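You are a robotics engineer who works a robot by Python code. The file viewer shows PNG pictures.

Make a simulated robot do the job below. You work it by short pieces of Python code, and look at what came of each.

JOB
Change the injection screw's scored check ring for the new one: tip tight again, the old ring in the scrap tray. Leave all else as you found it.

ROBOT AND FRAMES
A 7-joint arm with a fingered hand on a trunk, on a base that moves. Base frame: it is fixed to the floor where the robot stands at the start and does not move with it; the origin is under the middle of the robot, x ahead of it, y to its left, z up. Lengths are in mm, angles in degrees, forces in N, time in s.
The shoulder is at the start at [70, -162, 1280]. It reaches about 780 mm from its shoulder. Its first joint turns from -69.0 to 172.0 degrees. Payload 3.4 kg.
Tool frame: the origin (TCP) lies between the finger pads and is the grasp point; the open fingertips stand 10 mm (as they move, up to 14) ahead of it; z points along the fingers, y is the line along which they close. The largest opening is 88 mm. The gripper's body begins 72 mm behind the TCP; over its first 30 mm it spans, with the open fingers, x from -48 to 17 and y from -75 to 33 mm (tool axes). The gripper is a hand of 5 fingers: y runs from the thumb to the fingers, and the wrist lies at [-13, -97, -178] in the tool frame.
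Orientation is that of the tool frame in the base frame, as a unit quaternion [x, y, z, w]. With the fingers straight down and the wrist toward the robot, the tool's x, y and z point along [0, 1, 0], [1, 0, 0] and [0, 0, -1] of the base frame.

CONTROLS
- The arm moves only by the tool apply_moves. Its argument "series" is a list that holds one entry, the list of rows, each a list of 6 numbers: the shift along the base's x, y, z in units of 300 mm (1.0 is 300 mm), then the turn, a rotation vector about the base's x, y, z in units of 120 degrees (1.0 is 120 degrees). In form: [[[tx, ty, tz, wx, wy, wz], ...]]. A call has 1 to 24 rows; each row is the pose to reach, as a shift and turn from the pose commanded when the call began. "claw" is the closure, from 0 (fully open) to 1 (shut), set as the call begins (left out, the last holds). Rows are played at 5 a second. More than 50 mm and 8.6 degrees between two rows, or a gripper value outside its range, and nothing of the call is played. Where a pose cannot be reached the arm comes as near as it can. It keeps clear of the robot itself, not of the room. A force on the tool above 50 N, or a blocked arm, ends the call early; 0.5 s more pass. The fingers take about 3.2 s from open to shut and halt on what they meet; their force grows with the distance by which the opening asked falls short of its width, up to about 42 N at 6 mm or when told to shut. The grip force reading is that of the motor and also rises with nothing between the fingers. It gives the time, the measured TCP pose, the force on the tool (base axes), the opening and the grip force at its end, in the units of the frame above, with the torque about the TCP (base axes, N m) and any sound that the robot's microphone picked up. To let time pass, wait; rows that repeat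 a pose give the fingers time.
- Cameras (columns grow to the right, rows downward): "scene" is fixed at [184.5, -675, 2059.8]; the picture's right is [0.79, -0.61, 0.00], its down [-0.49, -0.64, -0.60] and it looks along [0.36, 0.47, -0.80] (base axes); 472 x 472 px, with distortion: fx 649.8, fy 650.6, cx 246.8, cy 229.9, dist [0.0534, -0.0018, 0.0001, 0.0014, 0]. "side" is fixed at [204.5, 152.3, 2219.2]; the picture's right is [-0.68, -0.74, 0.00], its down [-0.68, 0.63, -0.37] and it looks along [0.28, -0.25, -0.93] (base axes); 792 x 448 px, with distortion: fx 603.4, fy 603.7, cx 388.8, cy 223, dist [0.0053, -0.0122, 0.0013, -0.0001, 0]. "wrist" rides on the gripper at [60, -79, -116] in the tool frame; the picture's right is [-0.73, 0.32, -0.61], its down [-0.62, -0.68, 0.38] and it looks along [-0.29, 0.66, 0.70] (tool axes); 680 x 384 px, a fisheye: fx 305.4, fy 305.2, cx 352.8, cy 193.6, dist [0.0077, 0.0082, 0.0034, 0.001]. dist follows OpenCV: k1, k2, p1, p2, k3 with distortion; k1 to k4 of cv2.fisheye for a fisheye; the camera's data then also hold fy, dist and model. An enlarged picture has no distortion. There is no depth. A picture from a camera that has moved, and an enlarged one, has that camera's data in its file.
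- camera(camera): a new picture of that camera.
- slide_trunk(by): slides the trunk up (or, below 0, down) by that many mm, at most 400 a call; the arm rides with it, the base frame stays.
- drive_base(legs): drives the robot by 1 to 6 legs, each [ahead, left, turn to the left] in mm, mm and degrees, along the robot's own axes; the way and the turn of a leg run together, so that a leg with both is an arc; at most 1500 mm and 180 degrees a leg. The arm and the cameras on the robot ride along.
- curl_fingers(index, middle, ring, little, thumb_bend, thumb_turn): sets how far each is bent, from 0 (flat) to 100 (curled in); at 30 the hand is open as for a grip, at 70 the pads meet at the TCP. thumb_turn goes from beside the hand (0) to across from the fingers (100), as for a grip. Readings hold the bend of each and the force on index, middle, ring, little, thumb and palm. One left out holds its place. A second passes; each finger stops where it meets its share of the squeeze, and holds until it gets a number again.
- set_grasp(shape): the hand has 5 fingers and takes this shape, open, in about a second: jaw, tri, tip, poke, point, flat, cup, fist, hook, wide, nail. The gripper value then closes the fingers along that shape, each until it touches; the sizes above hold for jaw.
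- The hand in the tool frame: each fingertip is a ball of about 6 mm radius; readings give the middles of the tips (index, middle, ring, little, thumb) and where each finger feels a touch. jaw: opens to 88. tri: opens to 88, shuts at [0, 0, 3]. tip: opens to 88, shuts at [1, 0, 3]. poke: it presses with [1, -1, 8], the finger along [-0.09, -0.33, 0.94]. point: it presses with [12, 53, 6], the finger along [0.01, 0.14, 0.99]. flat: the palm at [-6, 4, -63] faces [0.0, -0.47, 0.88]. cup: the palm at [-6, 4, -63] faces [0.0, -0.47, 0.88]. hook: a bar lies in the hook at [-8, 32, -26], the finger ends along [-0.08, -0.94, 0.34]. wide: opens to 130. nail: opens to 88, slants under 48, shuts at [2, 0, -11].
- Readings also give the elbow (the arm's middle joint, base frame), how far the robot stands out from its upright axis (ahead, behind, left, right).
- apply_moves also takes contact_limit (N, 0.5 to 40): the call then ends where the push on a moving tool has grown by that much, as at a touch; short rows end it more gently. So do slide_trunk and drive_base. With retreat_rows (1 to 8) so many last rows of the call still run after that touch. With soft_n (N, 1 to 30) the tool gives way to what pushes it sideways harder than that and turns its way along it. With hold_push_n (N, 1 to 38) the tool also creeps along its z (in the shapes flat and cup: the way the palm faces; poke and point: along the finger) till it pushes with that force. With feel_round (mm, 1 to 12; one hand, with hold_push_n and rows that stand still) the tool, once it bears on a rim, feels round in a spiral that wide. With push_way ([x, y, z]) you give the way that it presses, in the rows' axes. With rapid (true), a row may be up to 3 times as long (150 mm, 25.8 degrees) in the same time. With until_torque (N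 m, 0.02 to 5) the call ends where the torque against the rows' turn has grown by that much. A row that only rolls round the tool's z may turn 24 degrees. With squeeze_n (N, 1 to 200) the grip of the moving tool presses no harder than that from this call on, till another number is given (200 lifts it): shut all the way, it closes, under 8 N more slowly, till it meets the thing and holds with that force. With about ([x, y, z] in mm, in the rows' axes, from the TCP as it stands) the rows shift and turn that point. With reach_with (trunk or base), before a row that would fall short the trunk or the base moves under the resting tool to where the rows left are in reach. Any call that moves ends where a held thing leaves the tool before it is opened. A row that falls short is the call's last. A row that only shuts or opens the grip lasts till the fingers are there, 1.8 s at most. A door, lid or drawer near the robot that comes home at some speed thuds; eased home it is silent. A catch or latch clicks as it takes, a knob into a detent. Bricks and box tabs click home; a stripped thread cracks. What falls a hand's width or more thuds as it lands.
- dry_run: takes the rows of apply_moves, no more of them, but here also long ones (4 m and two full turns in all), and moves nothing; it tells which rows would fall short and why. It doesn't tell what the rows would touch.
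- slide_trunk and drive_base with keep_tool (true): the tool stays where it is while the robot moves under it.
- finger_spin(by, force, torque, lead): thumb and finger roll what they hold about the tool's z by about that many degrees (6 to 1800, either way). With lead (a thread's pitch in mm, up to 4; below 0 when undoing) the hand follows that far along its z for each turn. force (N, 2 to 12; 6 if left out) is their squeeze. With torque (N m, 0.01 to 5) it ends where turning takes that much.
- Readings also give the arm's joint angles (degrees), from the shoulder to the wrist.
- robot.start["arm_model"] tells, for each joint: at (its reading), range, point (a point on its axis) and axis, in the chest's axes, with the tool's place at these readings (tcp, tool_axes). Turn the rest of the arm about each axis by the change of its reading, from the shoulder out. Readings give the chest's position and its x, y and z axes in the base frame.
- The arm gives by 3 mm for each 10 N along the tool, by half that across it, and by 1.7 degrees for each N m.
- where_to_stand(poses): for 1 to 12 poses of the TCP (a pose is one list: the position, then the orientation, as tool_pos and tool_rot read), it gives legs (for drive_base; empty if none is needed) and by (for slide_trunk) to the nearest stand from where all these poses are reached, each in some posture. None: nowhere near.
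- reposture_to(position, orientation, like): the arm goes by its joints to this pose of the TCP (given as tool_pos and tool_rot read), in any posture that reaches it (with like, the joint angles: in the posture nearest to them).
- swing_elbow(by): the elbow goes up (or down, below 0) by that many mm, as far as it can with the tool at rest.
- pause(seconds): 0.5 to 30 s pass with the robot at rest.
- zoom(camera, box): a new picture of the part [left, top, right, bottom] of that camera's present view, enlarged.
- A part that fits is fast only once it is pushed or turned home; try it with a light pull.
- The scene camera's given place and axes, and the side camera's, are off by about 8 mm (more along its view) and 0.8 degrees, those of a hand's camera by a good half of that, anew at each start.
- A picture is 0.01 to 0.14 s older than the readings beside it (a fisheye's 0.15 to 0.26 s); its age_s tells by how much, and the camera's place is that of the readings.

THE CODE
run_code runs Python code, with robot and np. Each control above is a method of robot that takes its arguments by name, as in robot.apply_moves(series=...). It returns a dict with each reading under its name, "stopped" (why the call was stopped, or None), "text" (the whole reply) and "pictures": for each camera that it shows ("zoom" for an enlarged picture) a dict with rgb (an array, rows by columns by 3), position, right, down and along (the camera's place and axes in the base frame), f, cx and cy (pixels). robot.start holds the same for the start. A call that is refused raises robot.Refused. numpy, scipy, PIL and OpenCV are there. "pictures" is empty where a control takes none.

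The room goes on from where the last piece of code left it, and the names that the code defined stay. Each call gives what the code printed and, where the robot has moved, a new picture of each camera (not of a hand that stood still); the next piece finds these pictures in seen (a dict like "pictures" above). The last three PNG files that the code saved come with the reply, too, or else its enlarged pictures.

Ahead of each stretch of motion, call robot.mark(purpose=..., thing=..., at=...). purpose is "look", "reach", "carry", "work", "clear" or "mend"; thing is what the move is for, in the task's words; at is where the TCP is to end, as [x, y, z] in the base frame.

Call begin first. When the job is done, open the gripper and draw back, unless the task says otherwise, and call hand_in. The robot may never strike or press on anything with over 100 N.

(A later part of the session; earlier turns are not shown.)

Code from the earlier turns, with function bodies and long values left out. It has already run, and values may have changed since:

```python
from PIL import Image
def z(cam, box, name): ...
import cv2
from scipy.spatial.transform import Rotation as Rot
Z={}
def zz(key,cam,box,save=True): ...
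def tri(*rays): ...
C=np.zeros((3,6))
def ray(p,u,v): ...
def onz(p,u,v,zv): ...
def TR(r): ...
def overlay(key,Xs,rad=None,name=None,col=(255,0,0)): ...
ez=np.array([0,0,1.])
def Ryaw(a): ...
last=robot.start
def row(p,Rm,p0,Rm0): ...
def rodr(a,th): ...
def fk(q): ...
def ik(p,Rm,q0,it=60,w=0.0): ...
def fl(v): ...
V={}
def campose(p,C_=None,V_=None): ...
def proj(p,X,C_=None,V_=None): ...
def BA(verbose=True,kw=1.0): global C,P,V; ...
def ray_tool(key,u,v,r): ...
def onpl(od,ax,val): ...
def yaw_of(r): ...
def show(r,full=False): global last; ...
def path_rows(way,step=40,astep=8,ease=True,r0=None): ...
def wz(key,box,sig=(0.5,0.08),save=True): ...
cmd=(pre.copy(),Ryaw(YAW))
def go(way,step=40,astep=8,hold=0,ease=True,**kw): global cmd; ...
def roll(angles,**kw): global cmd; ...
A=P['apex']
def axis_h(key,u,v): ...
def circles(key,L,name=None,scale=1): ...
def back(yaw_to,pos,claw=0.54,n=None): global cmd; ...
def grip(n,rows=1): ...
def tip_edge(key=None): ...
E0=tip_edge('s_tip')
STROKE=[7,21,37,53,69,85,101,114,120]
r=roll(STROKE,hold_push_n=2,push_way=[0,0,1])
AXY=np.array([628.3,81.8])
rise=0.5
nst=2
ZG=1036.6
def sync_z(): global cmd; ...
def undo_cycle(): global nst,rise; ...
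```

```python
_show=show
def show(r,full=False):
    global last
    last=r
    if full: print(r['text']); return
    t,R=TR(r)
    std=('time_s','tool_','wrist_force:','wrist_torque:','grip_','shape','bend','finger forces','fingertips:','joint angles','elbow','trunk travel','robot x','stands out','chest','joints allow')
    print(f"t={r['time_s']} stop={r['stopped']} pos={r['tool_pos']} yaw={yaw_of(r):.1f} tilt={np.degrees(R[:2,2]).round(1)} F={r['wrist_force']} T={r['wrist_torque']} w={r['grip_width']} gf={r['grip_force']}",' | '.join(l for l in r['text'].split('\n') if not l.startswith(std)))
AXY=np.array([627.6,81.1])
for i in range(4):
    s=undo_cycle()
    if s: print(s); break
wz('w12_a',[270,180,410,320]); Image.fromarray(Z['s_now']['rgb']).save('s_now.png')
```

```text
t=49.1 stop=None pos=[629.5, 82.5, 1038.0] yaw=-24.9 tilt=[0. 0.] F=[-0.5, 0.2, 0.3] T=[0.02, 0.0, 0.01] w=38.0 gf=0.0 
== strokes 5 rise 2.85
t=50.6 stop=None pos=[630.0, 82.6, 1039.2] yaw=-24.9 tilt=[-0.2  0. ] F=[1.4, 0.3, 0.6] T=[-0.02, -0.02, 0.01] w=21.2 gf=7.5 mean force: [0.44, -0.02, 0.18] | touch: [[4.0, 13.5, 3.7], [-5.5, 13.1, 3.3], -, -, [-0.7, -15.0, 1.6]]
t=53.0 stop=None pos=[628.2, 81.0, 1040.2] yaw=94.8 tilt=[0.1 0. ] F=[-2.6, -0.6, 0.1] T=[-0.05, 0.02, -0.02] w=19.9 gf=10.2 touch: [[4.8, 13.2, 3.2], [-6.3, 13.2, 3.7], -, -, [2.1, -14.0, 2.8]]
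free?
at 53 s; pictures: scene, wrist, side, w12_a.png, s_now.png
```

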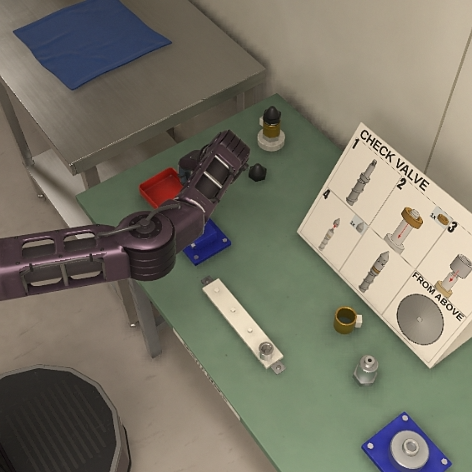

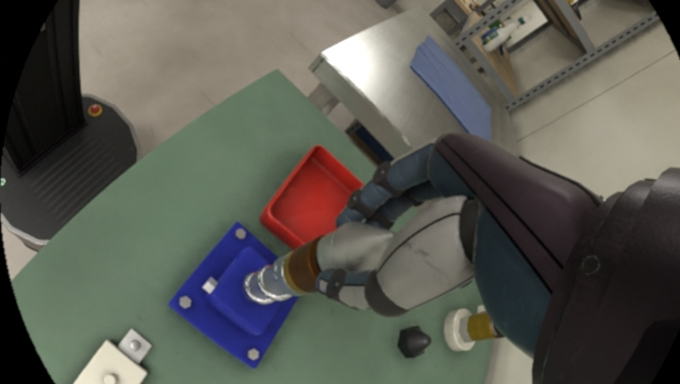

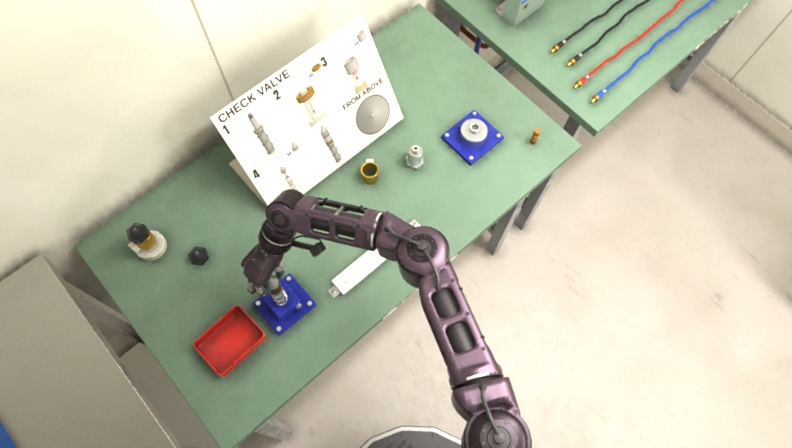

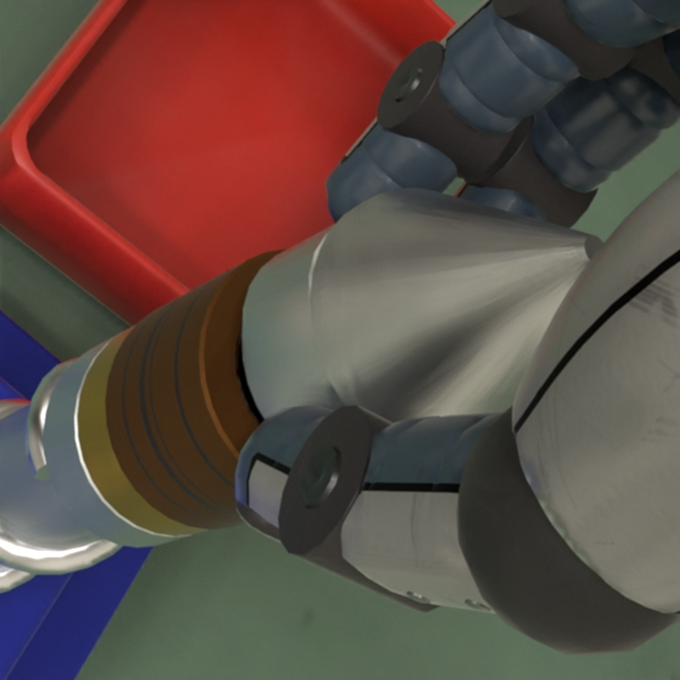

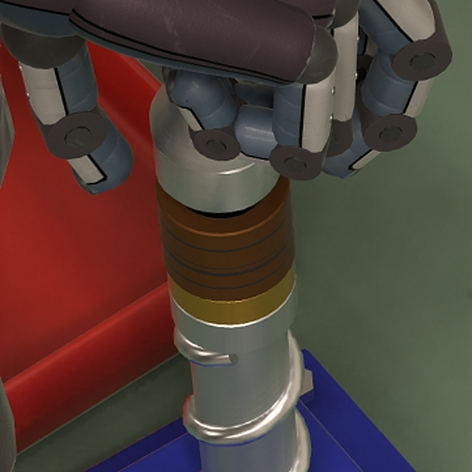

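```python
def sync_z():
    global cmd
    f=last.get('mean force',last['wrist_force'])
    cmd=(np.array([cmd[0][0],cmd[0][1],last['tool_pos'][2]-0.2*f[2]]),cmd[1])
def undo_cycle():
    global rise,nst
    sync_z()
    r=back(-25,[*AXY,ZG+rise+0.58],claw=0.57)
    if r['stopped']: return 'stop'
    old=rise; rise=tip_edge()-E0; print('== strokes',nst,'rise',round(rise,2))
    if not 0.2<rise-old<1.0: return 'rise?'
    r=grip(10); z0=r['tool_pos'][2]
    if r['stopped'] or r['grip_force']<3: return 'grip?'
    r=roll(STROKE+[120,120],hold_push_n=3,push_way=[0,0,1]); nst+=1
    if r['stopped']: return 'stop'
    if r['tool_pos'][2]-z0>4.5 or r.get('mean force',r['wrist_force'])[2]>-1.5: return 'free?'
for i in range(4):
    s=undo_cycle()
    if s: print(s); break
wz('w13_a',[270,180,410,320]); Image.fromarray(Z['s_now']['rgb']).save('s_now.png')
```

```text
t=56.1 stop=None pos=[628.1, 81.6, 1040.3] yaw=-24.9 tilt=[-0.1  0.2] F=[-0.4, 0.2, -0.2] T=[0.0, -0.02, 0.0] w=37.1 gf=0.1 
== strokes 6 rise 3.4
t=57.6 stop=None pos=[628.4, 81.9, 1040.0] yaw=-24.7 tilt=[-0.2  0.1] F=[0.7, -0.4, 0.0] T=[0.0, 0.0, -0.01] w=21.5 gf=9.9 mean force: [0.47, -0.13, -0.09] | touch: [[6.3, 10.9, 3.9], [-4.8, 14.3, 3.7], -, -, [-0.2, -13.8, 2.0]]
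t=60.3 stop=None pos=[628.1, 81.6, 1042.0] yaw=94.9 tilt=[0.1 0.5] F=[-4.8, -2.6, -1.4] T=[-0.05, 0.01, -0.04] w=20.2 gf=9.5 mean force: [-5.22, -2.01, -2.72] | touch: [[6.5, 12.9, 4.1], [-5.3, 12.6, 3.3], -, -, [1.3, -14.5, 3.0]]
t=63.6 stop=None pos=[628.7, 80.1, 1042.0] yaw=-25.1 tilt=[0.2 0.1] F=[0.0, 1.2, -0.7] T=[0.01, -0.01, -0.01] w=38.4 gf=0.1 
== strokes 7 rise 3.8
t=65.1 stop=None pos=[628.7, 80.2, 1042.2] yaw=-24.9 tilt=[0.1 0.1] F=[-0.3, -0.4, 0.7] T=[-0.05, -0.03, -0.02] w=20.2 gf=8.7 mean force: [0.31, -0.05, 0.38] | touch: [[6.7, 12.6, 3.9], [-4.9, 12.8, 4.0], -, -, [-0.5, -13.8, 3.2]]
t=67.6 stop=None pos=[628.3, 82.0, 1042.6] yaw=94.9 tilt=[-0.1  0.2] F=[-4.3, -1.6, -3.1] T=[0.03, -0.02, -0.01] w=21.4 gf=10.2 mean force: [-3.53, -1.71, -2.85] | touch: [[6.1, 12.6, 3.1], [-4.9, 13.2, 3.1], -, -, [1.1, -14.6, 2.3]]
t=71.1 stop=None pos=[629.2, 81.7, 1040.1] yaw=-25.1 tilt=[ 0.1 -0.1] F=[-0.6, 0.1, 0.1] T=[0.01, 0.01, -0.01] w=37.8 gf=0.0 
== strokes 8 rise 4.5
t=72.6 stop=None pos=[629.1, 82.2, 1039.7] yaw=-25.0 tilt=[ 0.1 -0.1] F=[1.2, -0.4, -0.3] T=[-0.02, -0.03, 0.02] w=21.2 gf=9.8 mean force: [0.23, -0.28, 0.14] | touch: [[5.9, 12.2, 4.0], [-6.2, 14.1, 4.8], -, -, [-0.2, -14.3, 2.5]]
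t=75.1 stop=None pos=[628.6, 82.2, 1041.3] yaw=95.0 tilt=[-0.   0.1] F=[-5.2, -1.7, -3.7] T=[-0.01, 0.0, -0.03] w=21.8 gf=10.1 mean force: [-4.01, -1.56, -2.31] | touch: [[6.8, 12.4, 3.6], [-6.5, 13.0, 2.5], -, -, [0.1, -13.4, 1.5]]
t=78.5 stop=None pos=[629.7, 82.4, 1042.1] yaw=-25.1 tilt=[0.1 0.2] F=[1.2, 0.4, -0.8] T=[0.01, -0.01, 0.01] w=38.6 gf=0.1 
== strokes 9 rise 5.05
t=80.0 stop=None pos=[629.5, 82.8, 1042.5] yaw=-24.9 tilt=[0.  0.2] F=[1.2, -2.2, -0.6] T=[-0.02, -0.02, 0.01] w=22.2 gf=7.1 mean force: [0.4, -0.59, 0.5] | touch: [[5.3, 11.6, 3.4], [-6.1, 13.2, 4.2], -, -, [-0.3, -14.6, 2.5]]
t=82.5 stop=None pos=[628.0, 82.3, 1044.9] yaw=95.2 tilt=[0.1 0.1] F=[-5.5, -1.6, -3.4] T=[0.01, 0.03, -0.06] w=21.1 gf=10.2 mean force: [-5.16, -1.04, -2.76] | touch: [[6.6, 12.7, 3.4], [-5.4, 12.2, 3.9], -, -, [1.0, -15.4, 2.4]]
at 83 s; pictures: scene, wrist, side, w13_a.png, s_now.png
```

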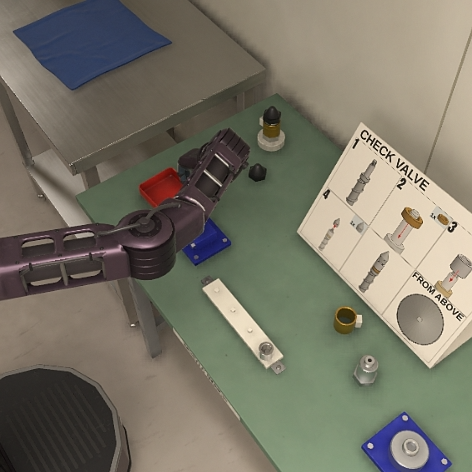

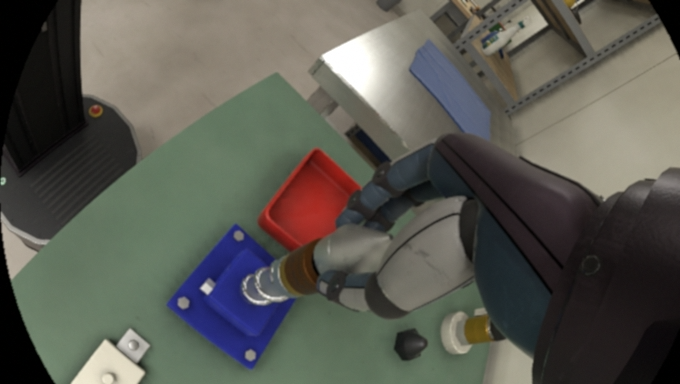

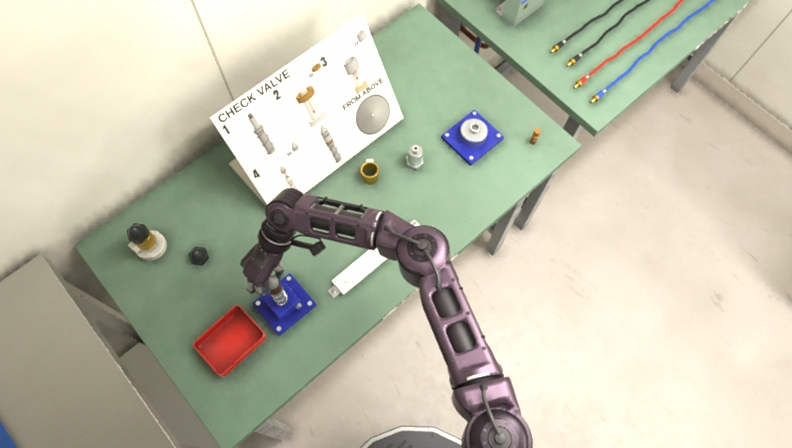

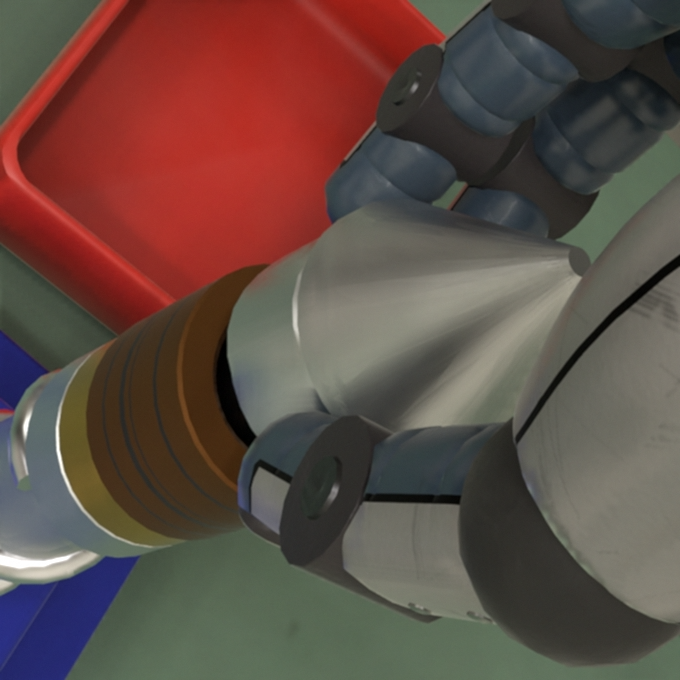

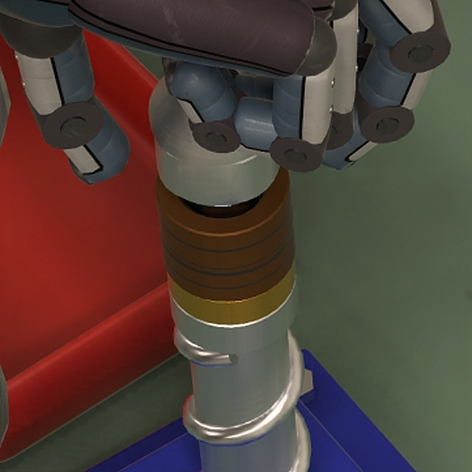

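```python
AXY=np.array([626.9,80.6]); ZG=1036.2
for i in range(4):
    s=undo_cycle()
    if s: print(s); break
wz('w14_a',[270,180,410,320]); Image.fromarray(Z['s_now']['rgb']).save('s_now.png')
```

```text
t=85.9 stop=None pos=[627.6, 80.3, 1041.3] yaw=-25.0 tilt=[0.1 0.1] F=[0.5, 0.6, -0.2] T=[-0.01, -0.04, -0.01] w=37.7 gf=0.0 
== strokes 10 rise 5.2
rise?
at 86 s; pictures: scene, wrist, side, w14_a.png, s_now.png
```

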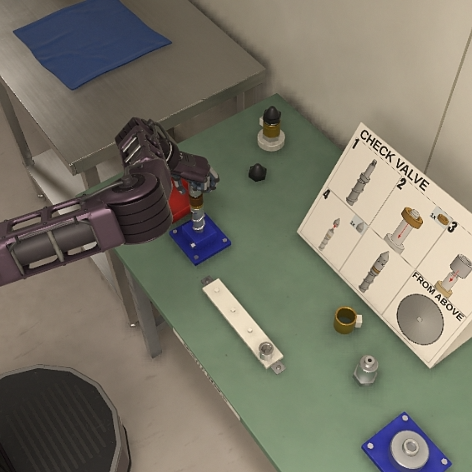

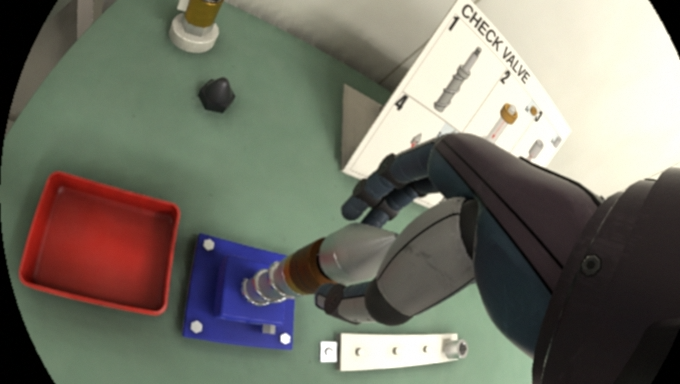

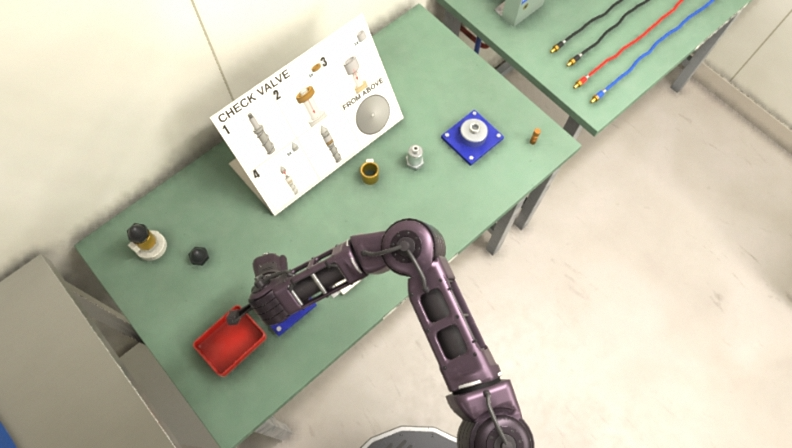

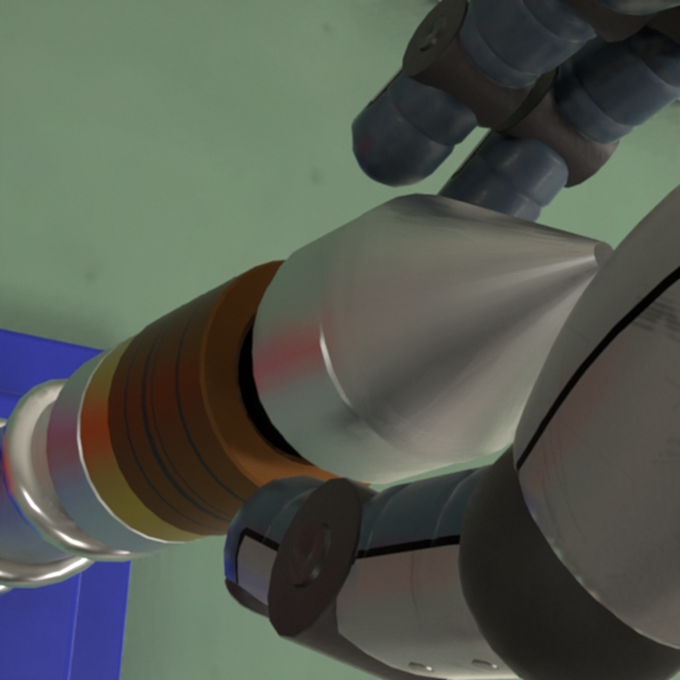

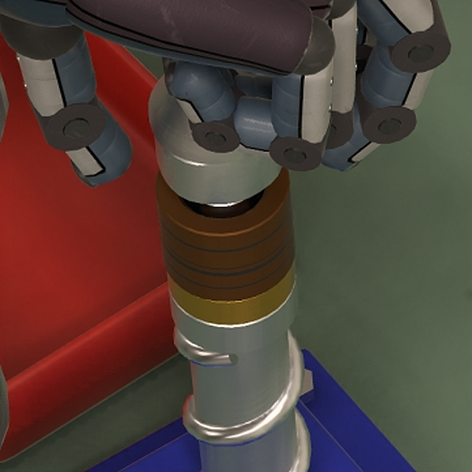

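```python
r=grip(10,2); z0=r['tool_pos'][2]
wz('w15_a',[270,180,410,320])
r=roll([6,16,27,37,45,50],hold_push_n=3,push_way=[0,0,1])
print('lifted',r['tool_pos'][2]-z0)
wz('w16_a',[270,180,410,320]); zz('s16','scene',[172,175,222,225])
```

```text
t=87.6 stop=None pos=[628.3, 82.4, 1041.6] yaw=-25.0 tilt=[0.1 0.1] F=[0.8, -0.8, 0.0] T=[0.01, -0.02, 0.05] w=22.6 gf=8.7 mean force: [0.49, -0.71, -0.06] | touch: [[6.6, 13.5, 3.4], [-7.1, 13.3, 4.3], -, -, [0.8, -14.1, 1.9]]
t=89.2 stop=None pos=[627.4, 80.4, 1041.3] yaw=25.3 tilt=[-0.3  0. ] F=[-1.9, 0.2, -2.9] T=[0.0, 0.01, -0.05] w=22.7 gf=10.3 touch: [[5.4, 12.4, 3.0], [-5.9, 13.5, 4.6], -, -, [-0.1, -13.4, 2.1]]
lifted -0.2999999999999545
at 89 s; pictures: scene, wrist, side, w15_a.png, w16_a.png, s16.png
```

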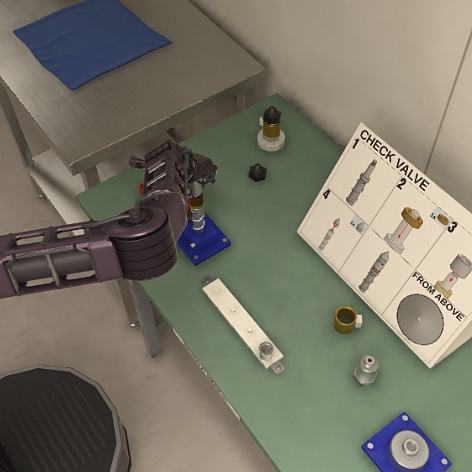

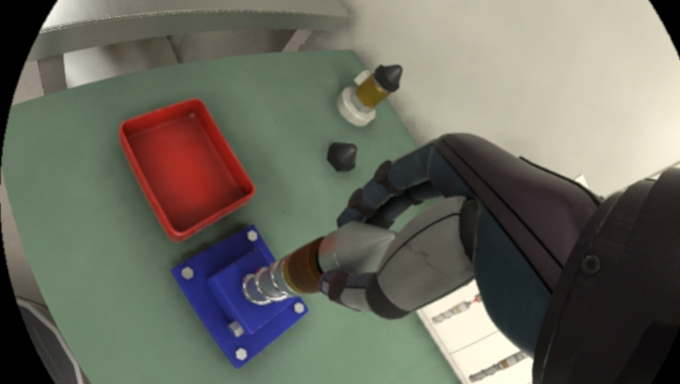

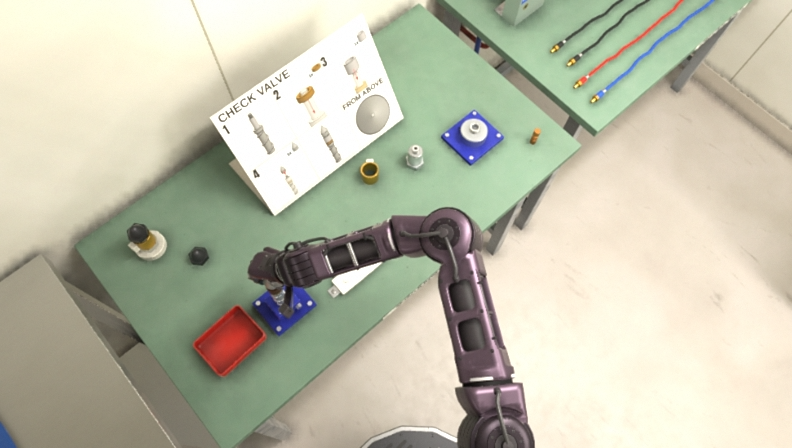

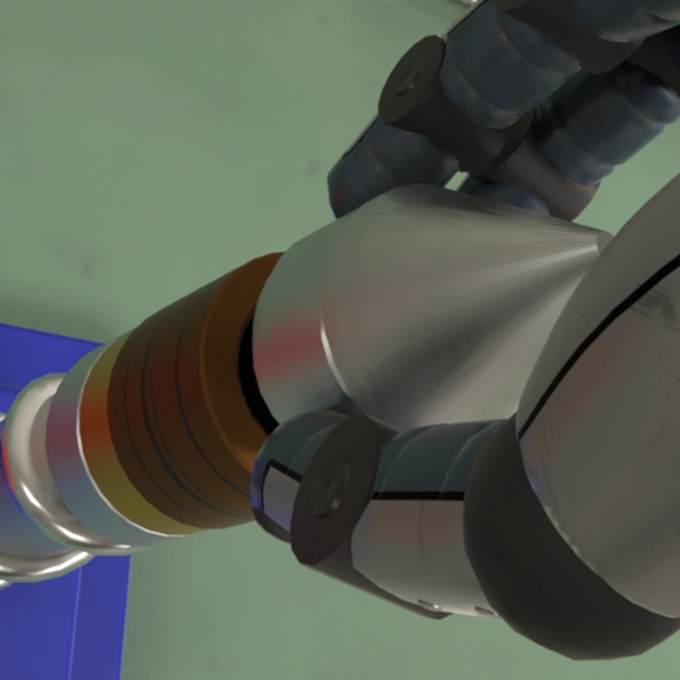

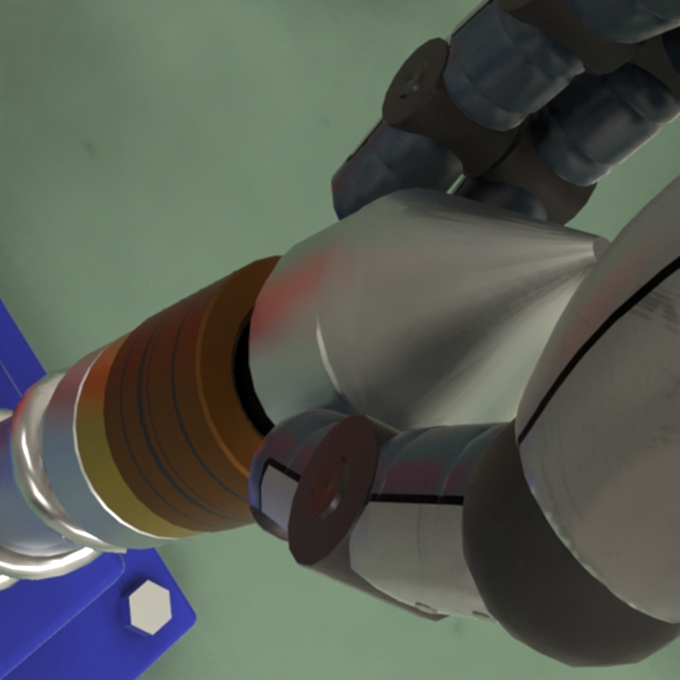

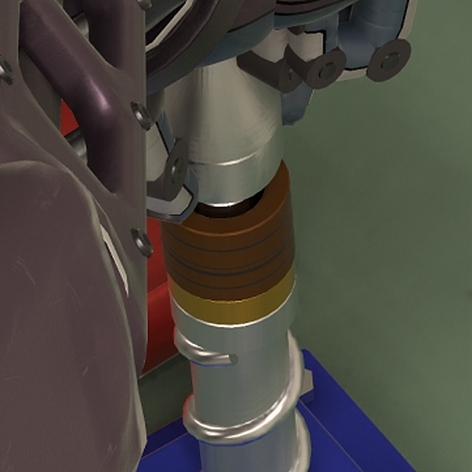

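```python
print('rise now',tip_edge()-E0)
r=roll([7,20,35,50,63,70,70,70],hold_push_n=3,push_way=[0,0,1]); nst+=1
print('lifted',r['tool_pos'][2]-z0)
wz('w17_a',[270,180,410,320])
```

```text
rise now 4.799999999999727
t=91.0 stop=None pos=[628.2, 81.2, 1041.9] yaw=94.7 tilt=[-0.2  0.4] F=[-2.0, -2.8, -5.6] T=[-0.01, 0.04, -0.05] w=20.5 gf=9.9 mean force: [-2.43, -1.46, -5.18] | touch: [[5.6, 11.7, 3.0], [-7.2, 13.1, 3.8], -, -, [-0.5, -13.9, 2.9]]
lifted 0.3000000000001819
at 91 s; pictures: scene, wrist, side, w17_a.png
```

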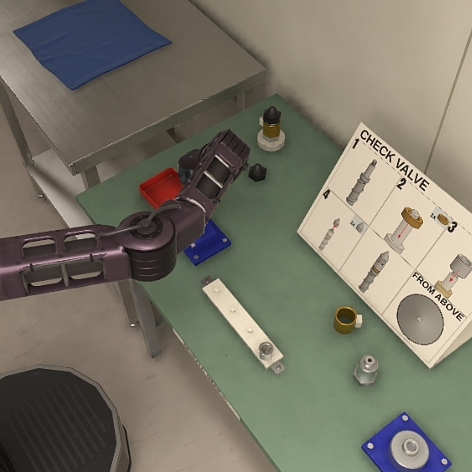

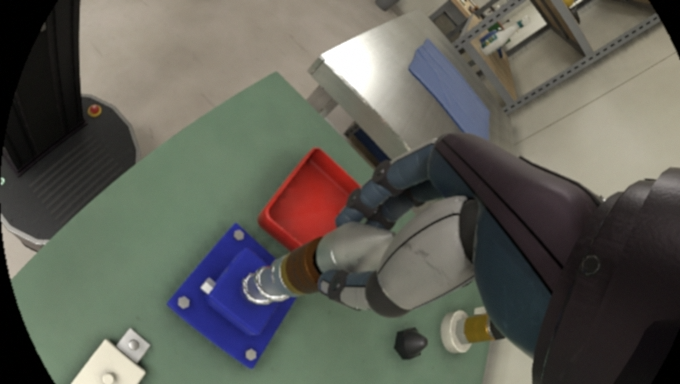

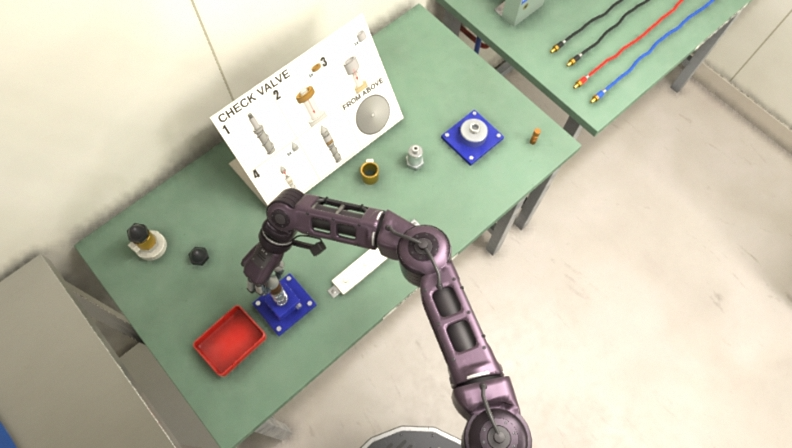

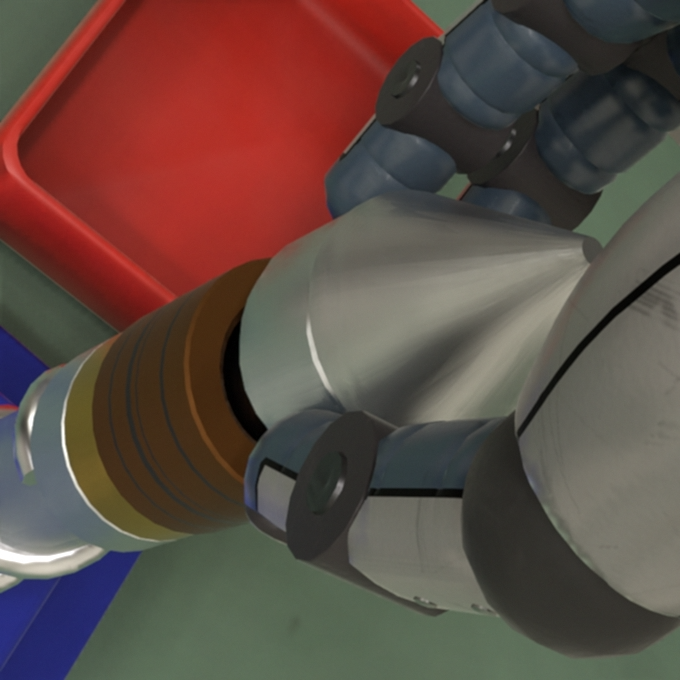

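```python
def undo_cycle():
    global rise,nst
    sync_z()
    r=back(-25,[*AXY,ZG+0.565*nst],claw=0.57)
    if r['stopped']: return 'stop'
    rise=tip_edge()-E0; print('== strokes',nst,'rise',round(rise,2)); Z['s_n%d'%nst]=Z['s_now']
    if abs(rise-0.565*nst)>1.0: return 'rise?'
    r=grip(10); z0=r['tool_pos'][2]
    if r['stopped'] or r['grip_force']<3: return 'grip?'
    r=roll(STROKE+[120,120],hold_push_n=3,push_way=[0,0,1]); nst+=1
    if r['stopped']: return 'stop'
    if r['tool_pos'][2]-z0>4.0 or r.get('mean force',r['wrist_force'])[2]>-1.7: return 'free?'
for i in range(3):
    s=undo_cycle()
    if s: print(s); break
wz('w18_a',[270,180,410,320]); Image.fromarray(Z['s_now']['rgb']).save('s_now.png')
```

```text
t=94.8 stop=None pos=[627.5, 80.4, 1044.0] yaw=-25.2 tilt=[-0.  -0.2] F=[0.3, -0.4, 1.0] T=[0.0, 0.01, 0.03] w=37.1 gf=0.1 
== strokes 11 rise 5.25
t=96.3 stop=None pos=[628.7, 80.6, 1042.4] yaw=-25.0 tilt=[0.  0.2] F=[0.6, 0.7, -0.3] T=[0.02, 0.0, 0.0] w=22.0 gf=10.2 mean force: [0.33, 0.03, 0.2] | touch: [[6.6, 11.4, 2.4], [-6.9, 14.2, 3.4], -, -, [0.5, -13.6, 2.0]]
t=98.7 stop=None pos=[626.6, 80.9, 1044.8] yaw=94.9 tilt=[-0.   0.1] F=[-2.4, -0.7, -3.2] T=[-0.01, -0.02, -0.03] w=20.6 gf=10.1 mean force: [-2.36, -0.71, -2.13] | touch: [[5.3, 12.4, 3.3], [-5.5, 13.0, 3.8], -, -, [-0.6, -14.2, 2.9]]
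t=101.6 stop=None pos=[629.0, 82.2, 1045.8] yaw=-25.3 tilt=[ 0.4 -0. ] F=[0.8, 0.5, -0.1] T=[0.02, -0.04, -0.01] w=37.7 gf=0.0 
== strokes 12 rise 5.2
rise?
at 102 s; pictures: scene, wrist, side, w18_a.png, s_now.png
```

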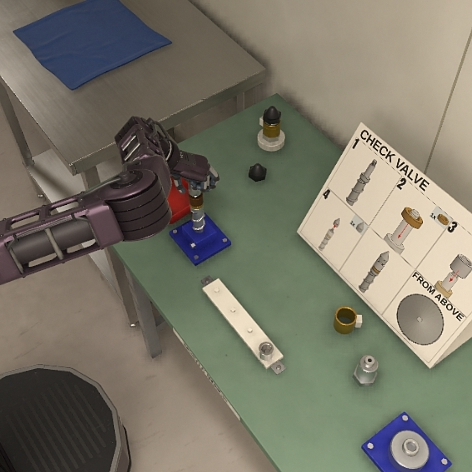

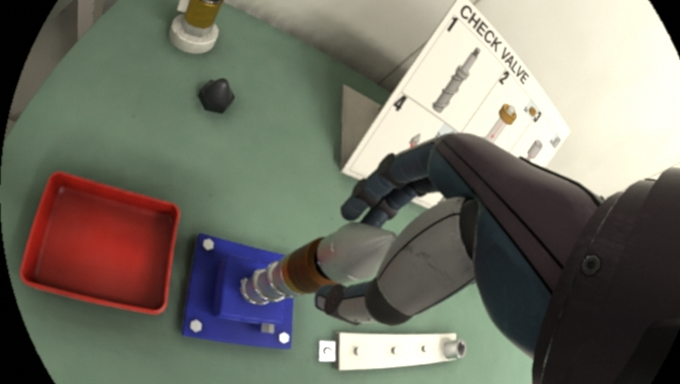

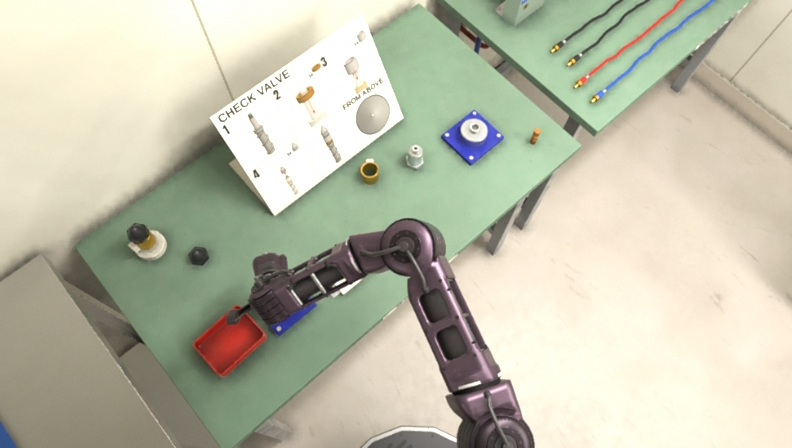

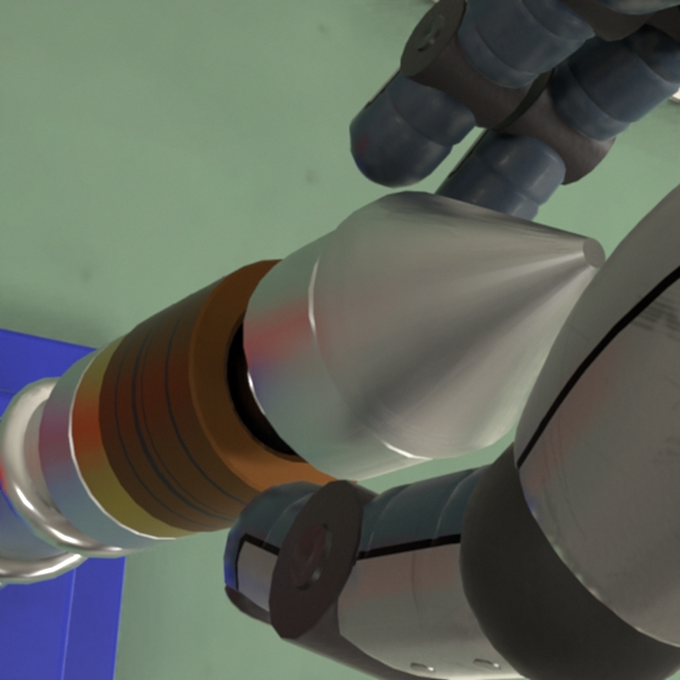

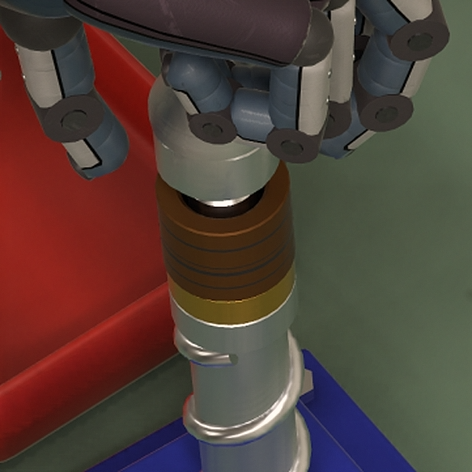

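```python
def tip_edge(key=None):
    p=Z[key] if key else zz('s_now','scene',[172,175,222,225],False)
    o,_=campose(p); d=(o-A)*[1,1,0]; d/=np.linalg.norm(d); im=p['rgb'].astype(np.float32)
    hs=np.arange(-50,-24,0.05); out=[]
    for a in np.radians(np.linspace(-52,-40,7)):
        dd=rodr(ez,a)@d; uv=proj(p,A+14.4*dd+hs[:,None]*ez).astype(np.float32)
        b=cv2.remap(im,uv[:,:1],uv[:,1:],cv2.INTER_LINEAR)[:,0,2]
        out.append(hs[np.argmax(b>50)])
    return float(np.median(out))
E0=tip_edge('s_tip'); print([round(tip_edge(k)-E0,2) for k in ['s8_h','s_n11','s_n12']])
r=grip(10); z0=r['tool_pos'][2]
r=roll(STROKE+[120,120],hold_push_n=3,push_way=[0,0,1]); nst+=1
if not (r['stopped'] or r['tool_pos'][2]-z0>4.0 or r['mean force'][2]>-1.7):
    for i in range(2):
        s=undo_cycle()
        if s: print(s); break
wz('w19_a',[270,180,410,320]); Image.fromarray(Z['s_now']['rgb']).save('s_now.png')
```

```text
[0.45, 6.1, 6.55]
t=103.1 stop=None pos=[628.3, 82.7, 1044.7] yaw=-25.2 tilt=[ 0.2 -0. ] F=[0.9, 1.1, 1.4] T=[0.03, 0.01, 0.03] w=22.6 gf=7.1 mean force: [0.54, 0.32, 0.42] | touch: [[6.1, 12.6, 2.9], [-5.2, 13.4, 3.0], -, -, [-0.3, -14.3, 2.5]]
t=105.7 stop=None pos=[628.2, 80.6, 1048.9] yaw=95.0 tilt=[0.1 0.3] F=[-1.3, -1.2, -2.2] T=[0.0, 0.01, -0.03] w=21.4 gf=10.2 mean force: [-2.14, -2.22, -1.48] | touch: [[5.6, 12.1, 3.8], [-5.9, 14.4, 3.1], -, -, [-1.1, -14.0, 2.8]]
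at 106 s; pictures: scene, wrist, side, w19_a.png, s_now.png
```

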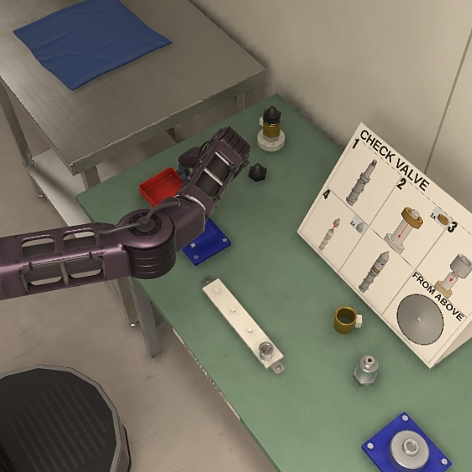

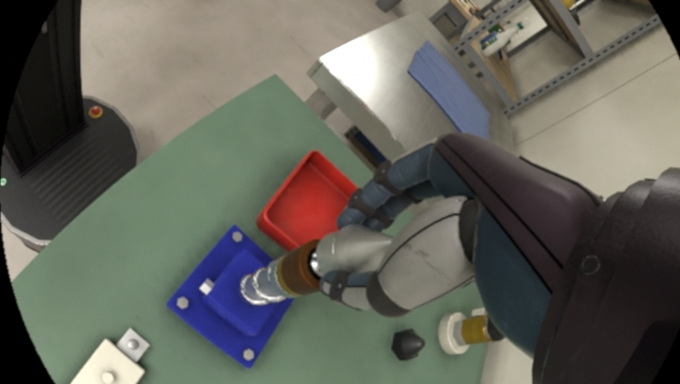

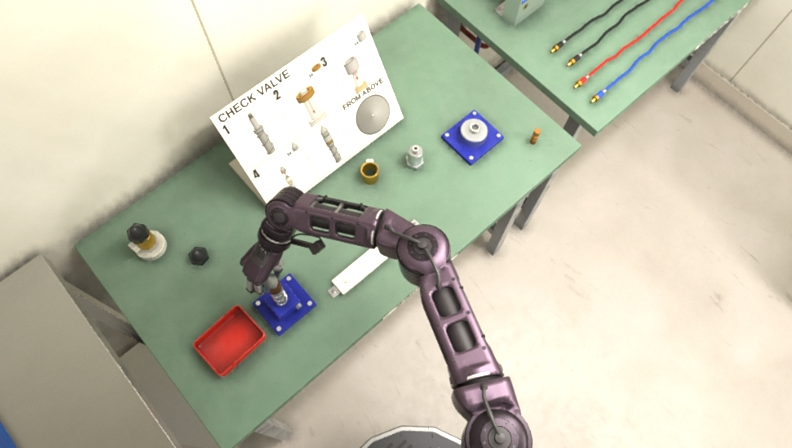

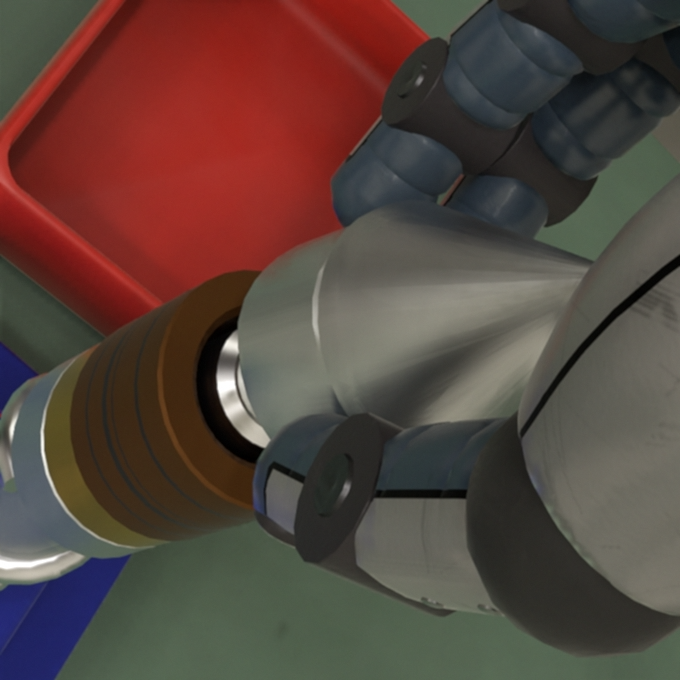

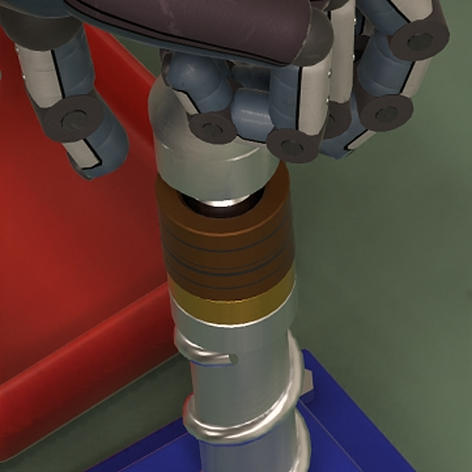

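```python
PEG=P['p1'].copy(); print(PEG)
robot.mark(purpose='carry',thing='screw tip',at=fl((PEG+[0,0,7]).round(0)))
cmd=(np.array([628.2,81.2,1049.3]),Ryaw(95))
r=go([([627.9,80.9,1056],Ryaw(95)),([627.9,80.9,1075],Ryaw(95))],step=8,contact_limit=6)
wz('w20_a',[250,180,410,340]); zz('d20','side',[252,258,302,308])
```

```text
[575.86409409 -57.05101614 872.74836715]
t=107.3 stop=None pos=[627.8, 82.0, 1074.5] yaw=95.0 tilt=[0.1 0. ] F=[-0.1, -0.4, -1.5] T=[0.01, -0.02, 0.02] w=20.8 gf=10.0 touch: [[4.0, 10.8, 2.7], [-6.7, 15.1, 3.4], -, -, [-0.5, -11.3, 1.7]]
at 107 s; pictures: scene, wrist, side, w20_a.png, d20.png
```

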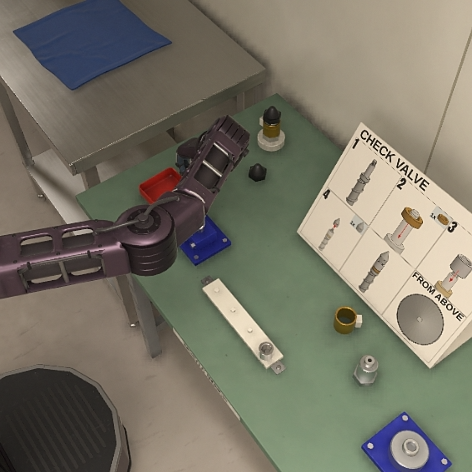

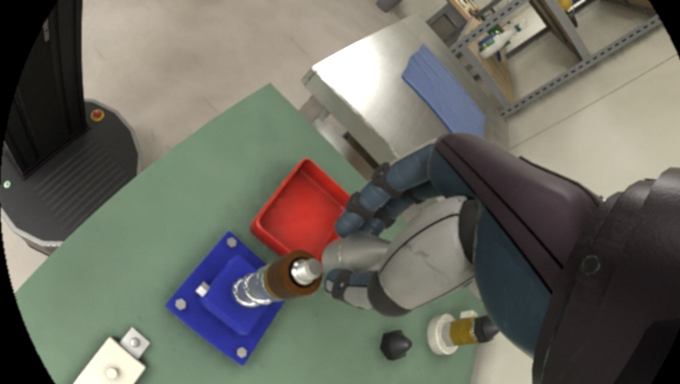

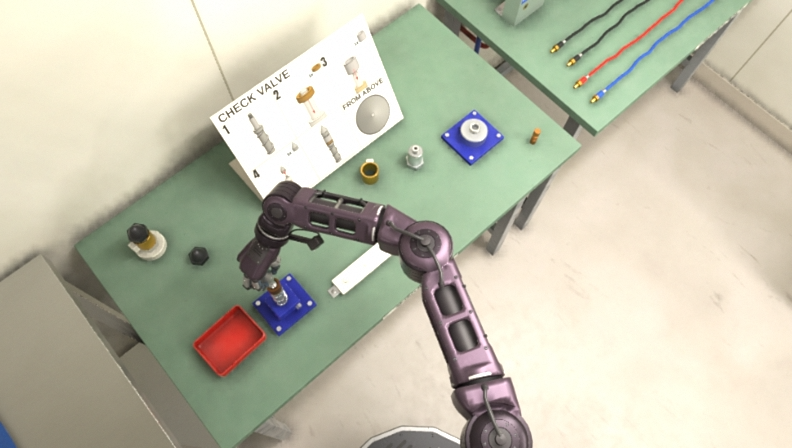

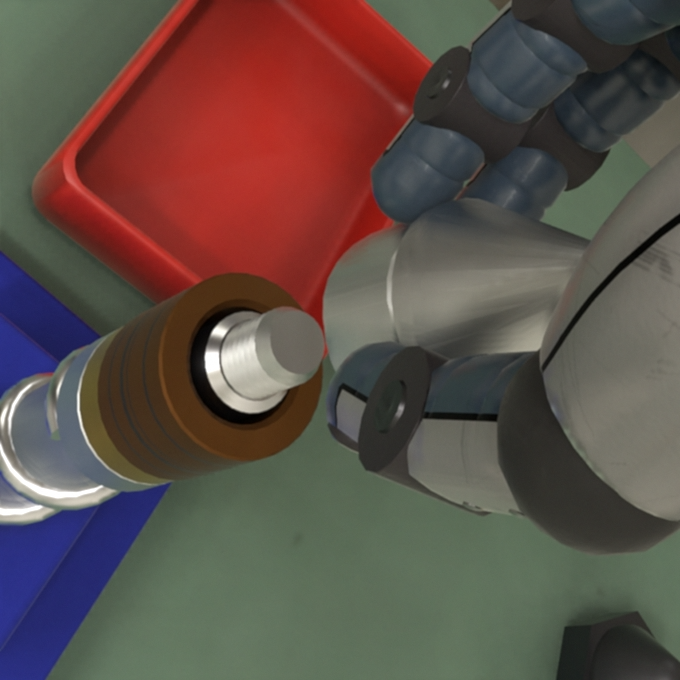

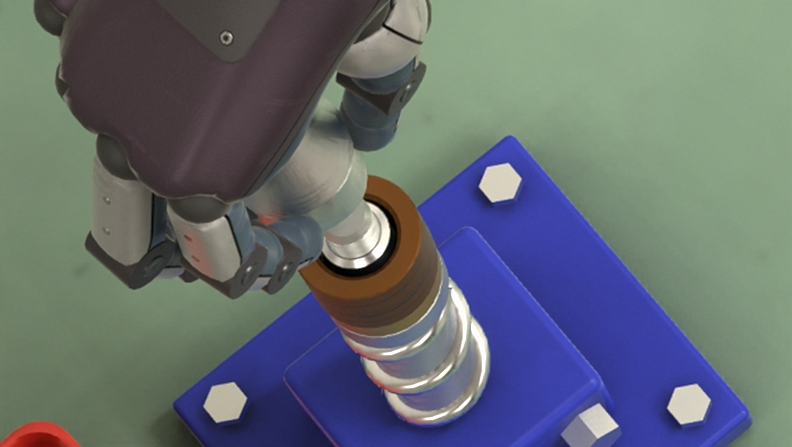

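```python
wz('w20_b',[310,215,400,305]); wz('w20_c',[165,215,325,375])
print({n:proj(Z['w20_c'],P[n]).round(1).tolist() for n in ['b1','b2','b3']})
def body_pts(c,ax,prof,n=120):
    ax=ax/np.linalg.norm(ax); a=np.cross(ax,[1,0,0.]); a/=np.linalg.norm(a); b=np.cross(ax,a); th=np.linspace(0,2*np.pi,n,endpoint=False)[:,None]
    return [c+h*ax+r*(np.cos(th)*a+np.sin(th)*b) for r,h in prof]
from scipy.spatial import ConvexHull
def sil_res(key,rings,E):
    uv=proj(Z[key],np.concatenate(rings),C,V); H=ConvexHull(uv); E=np.array(E,float)
    return (E@H.equations[:,:2].T+H.equations[:,2]).max(1)
def draw_body(key,rings,name=None,E=None,scale=1):
    p=Z[key]; im=cv2.resize(p['rgb'],None,fx=scale,fy=scale,interpolation=cv2.INTER_CUBIC)
    uv=(proj(p,np.concatenate(rings),C,V)+.5)*scale-.5; H=ConvexHull(uv)
    cv2.polylines(im,[np.round(uv[H.vertices]*16).astype(np.int32)],True,(255,0,0),1,cv2.LINE_AA,4)
    for g_ in rings: cv2.polylines(im,[np.round(((proj(p,g_,C,V)+.5)*scale-.5)*16).astype(np.int32)],True,(0,255,255),1,cv2.LINE_AA,4)
    for e in E or []: cv2.circle(im,(int(e[0]*scale),int(e[1]*scale)),2,(255,255,0),-1)
    Image.fromarray(im).save(name or key+'_o.png')
TIP=[(14.5,0),(14.5,15.5),(1.6,40)]
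draw_body('w5_a',body_pts(A-40*ez,ez,TIP))
```

```text
{'b1': [367.5, 103.5], 'b2': [141.9, 344.1], 'b3': [369.5, 508.1]}
at 107 s; pictures: w20_b.png, w20_c.png, w5_a_o.png
```

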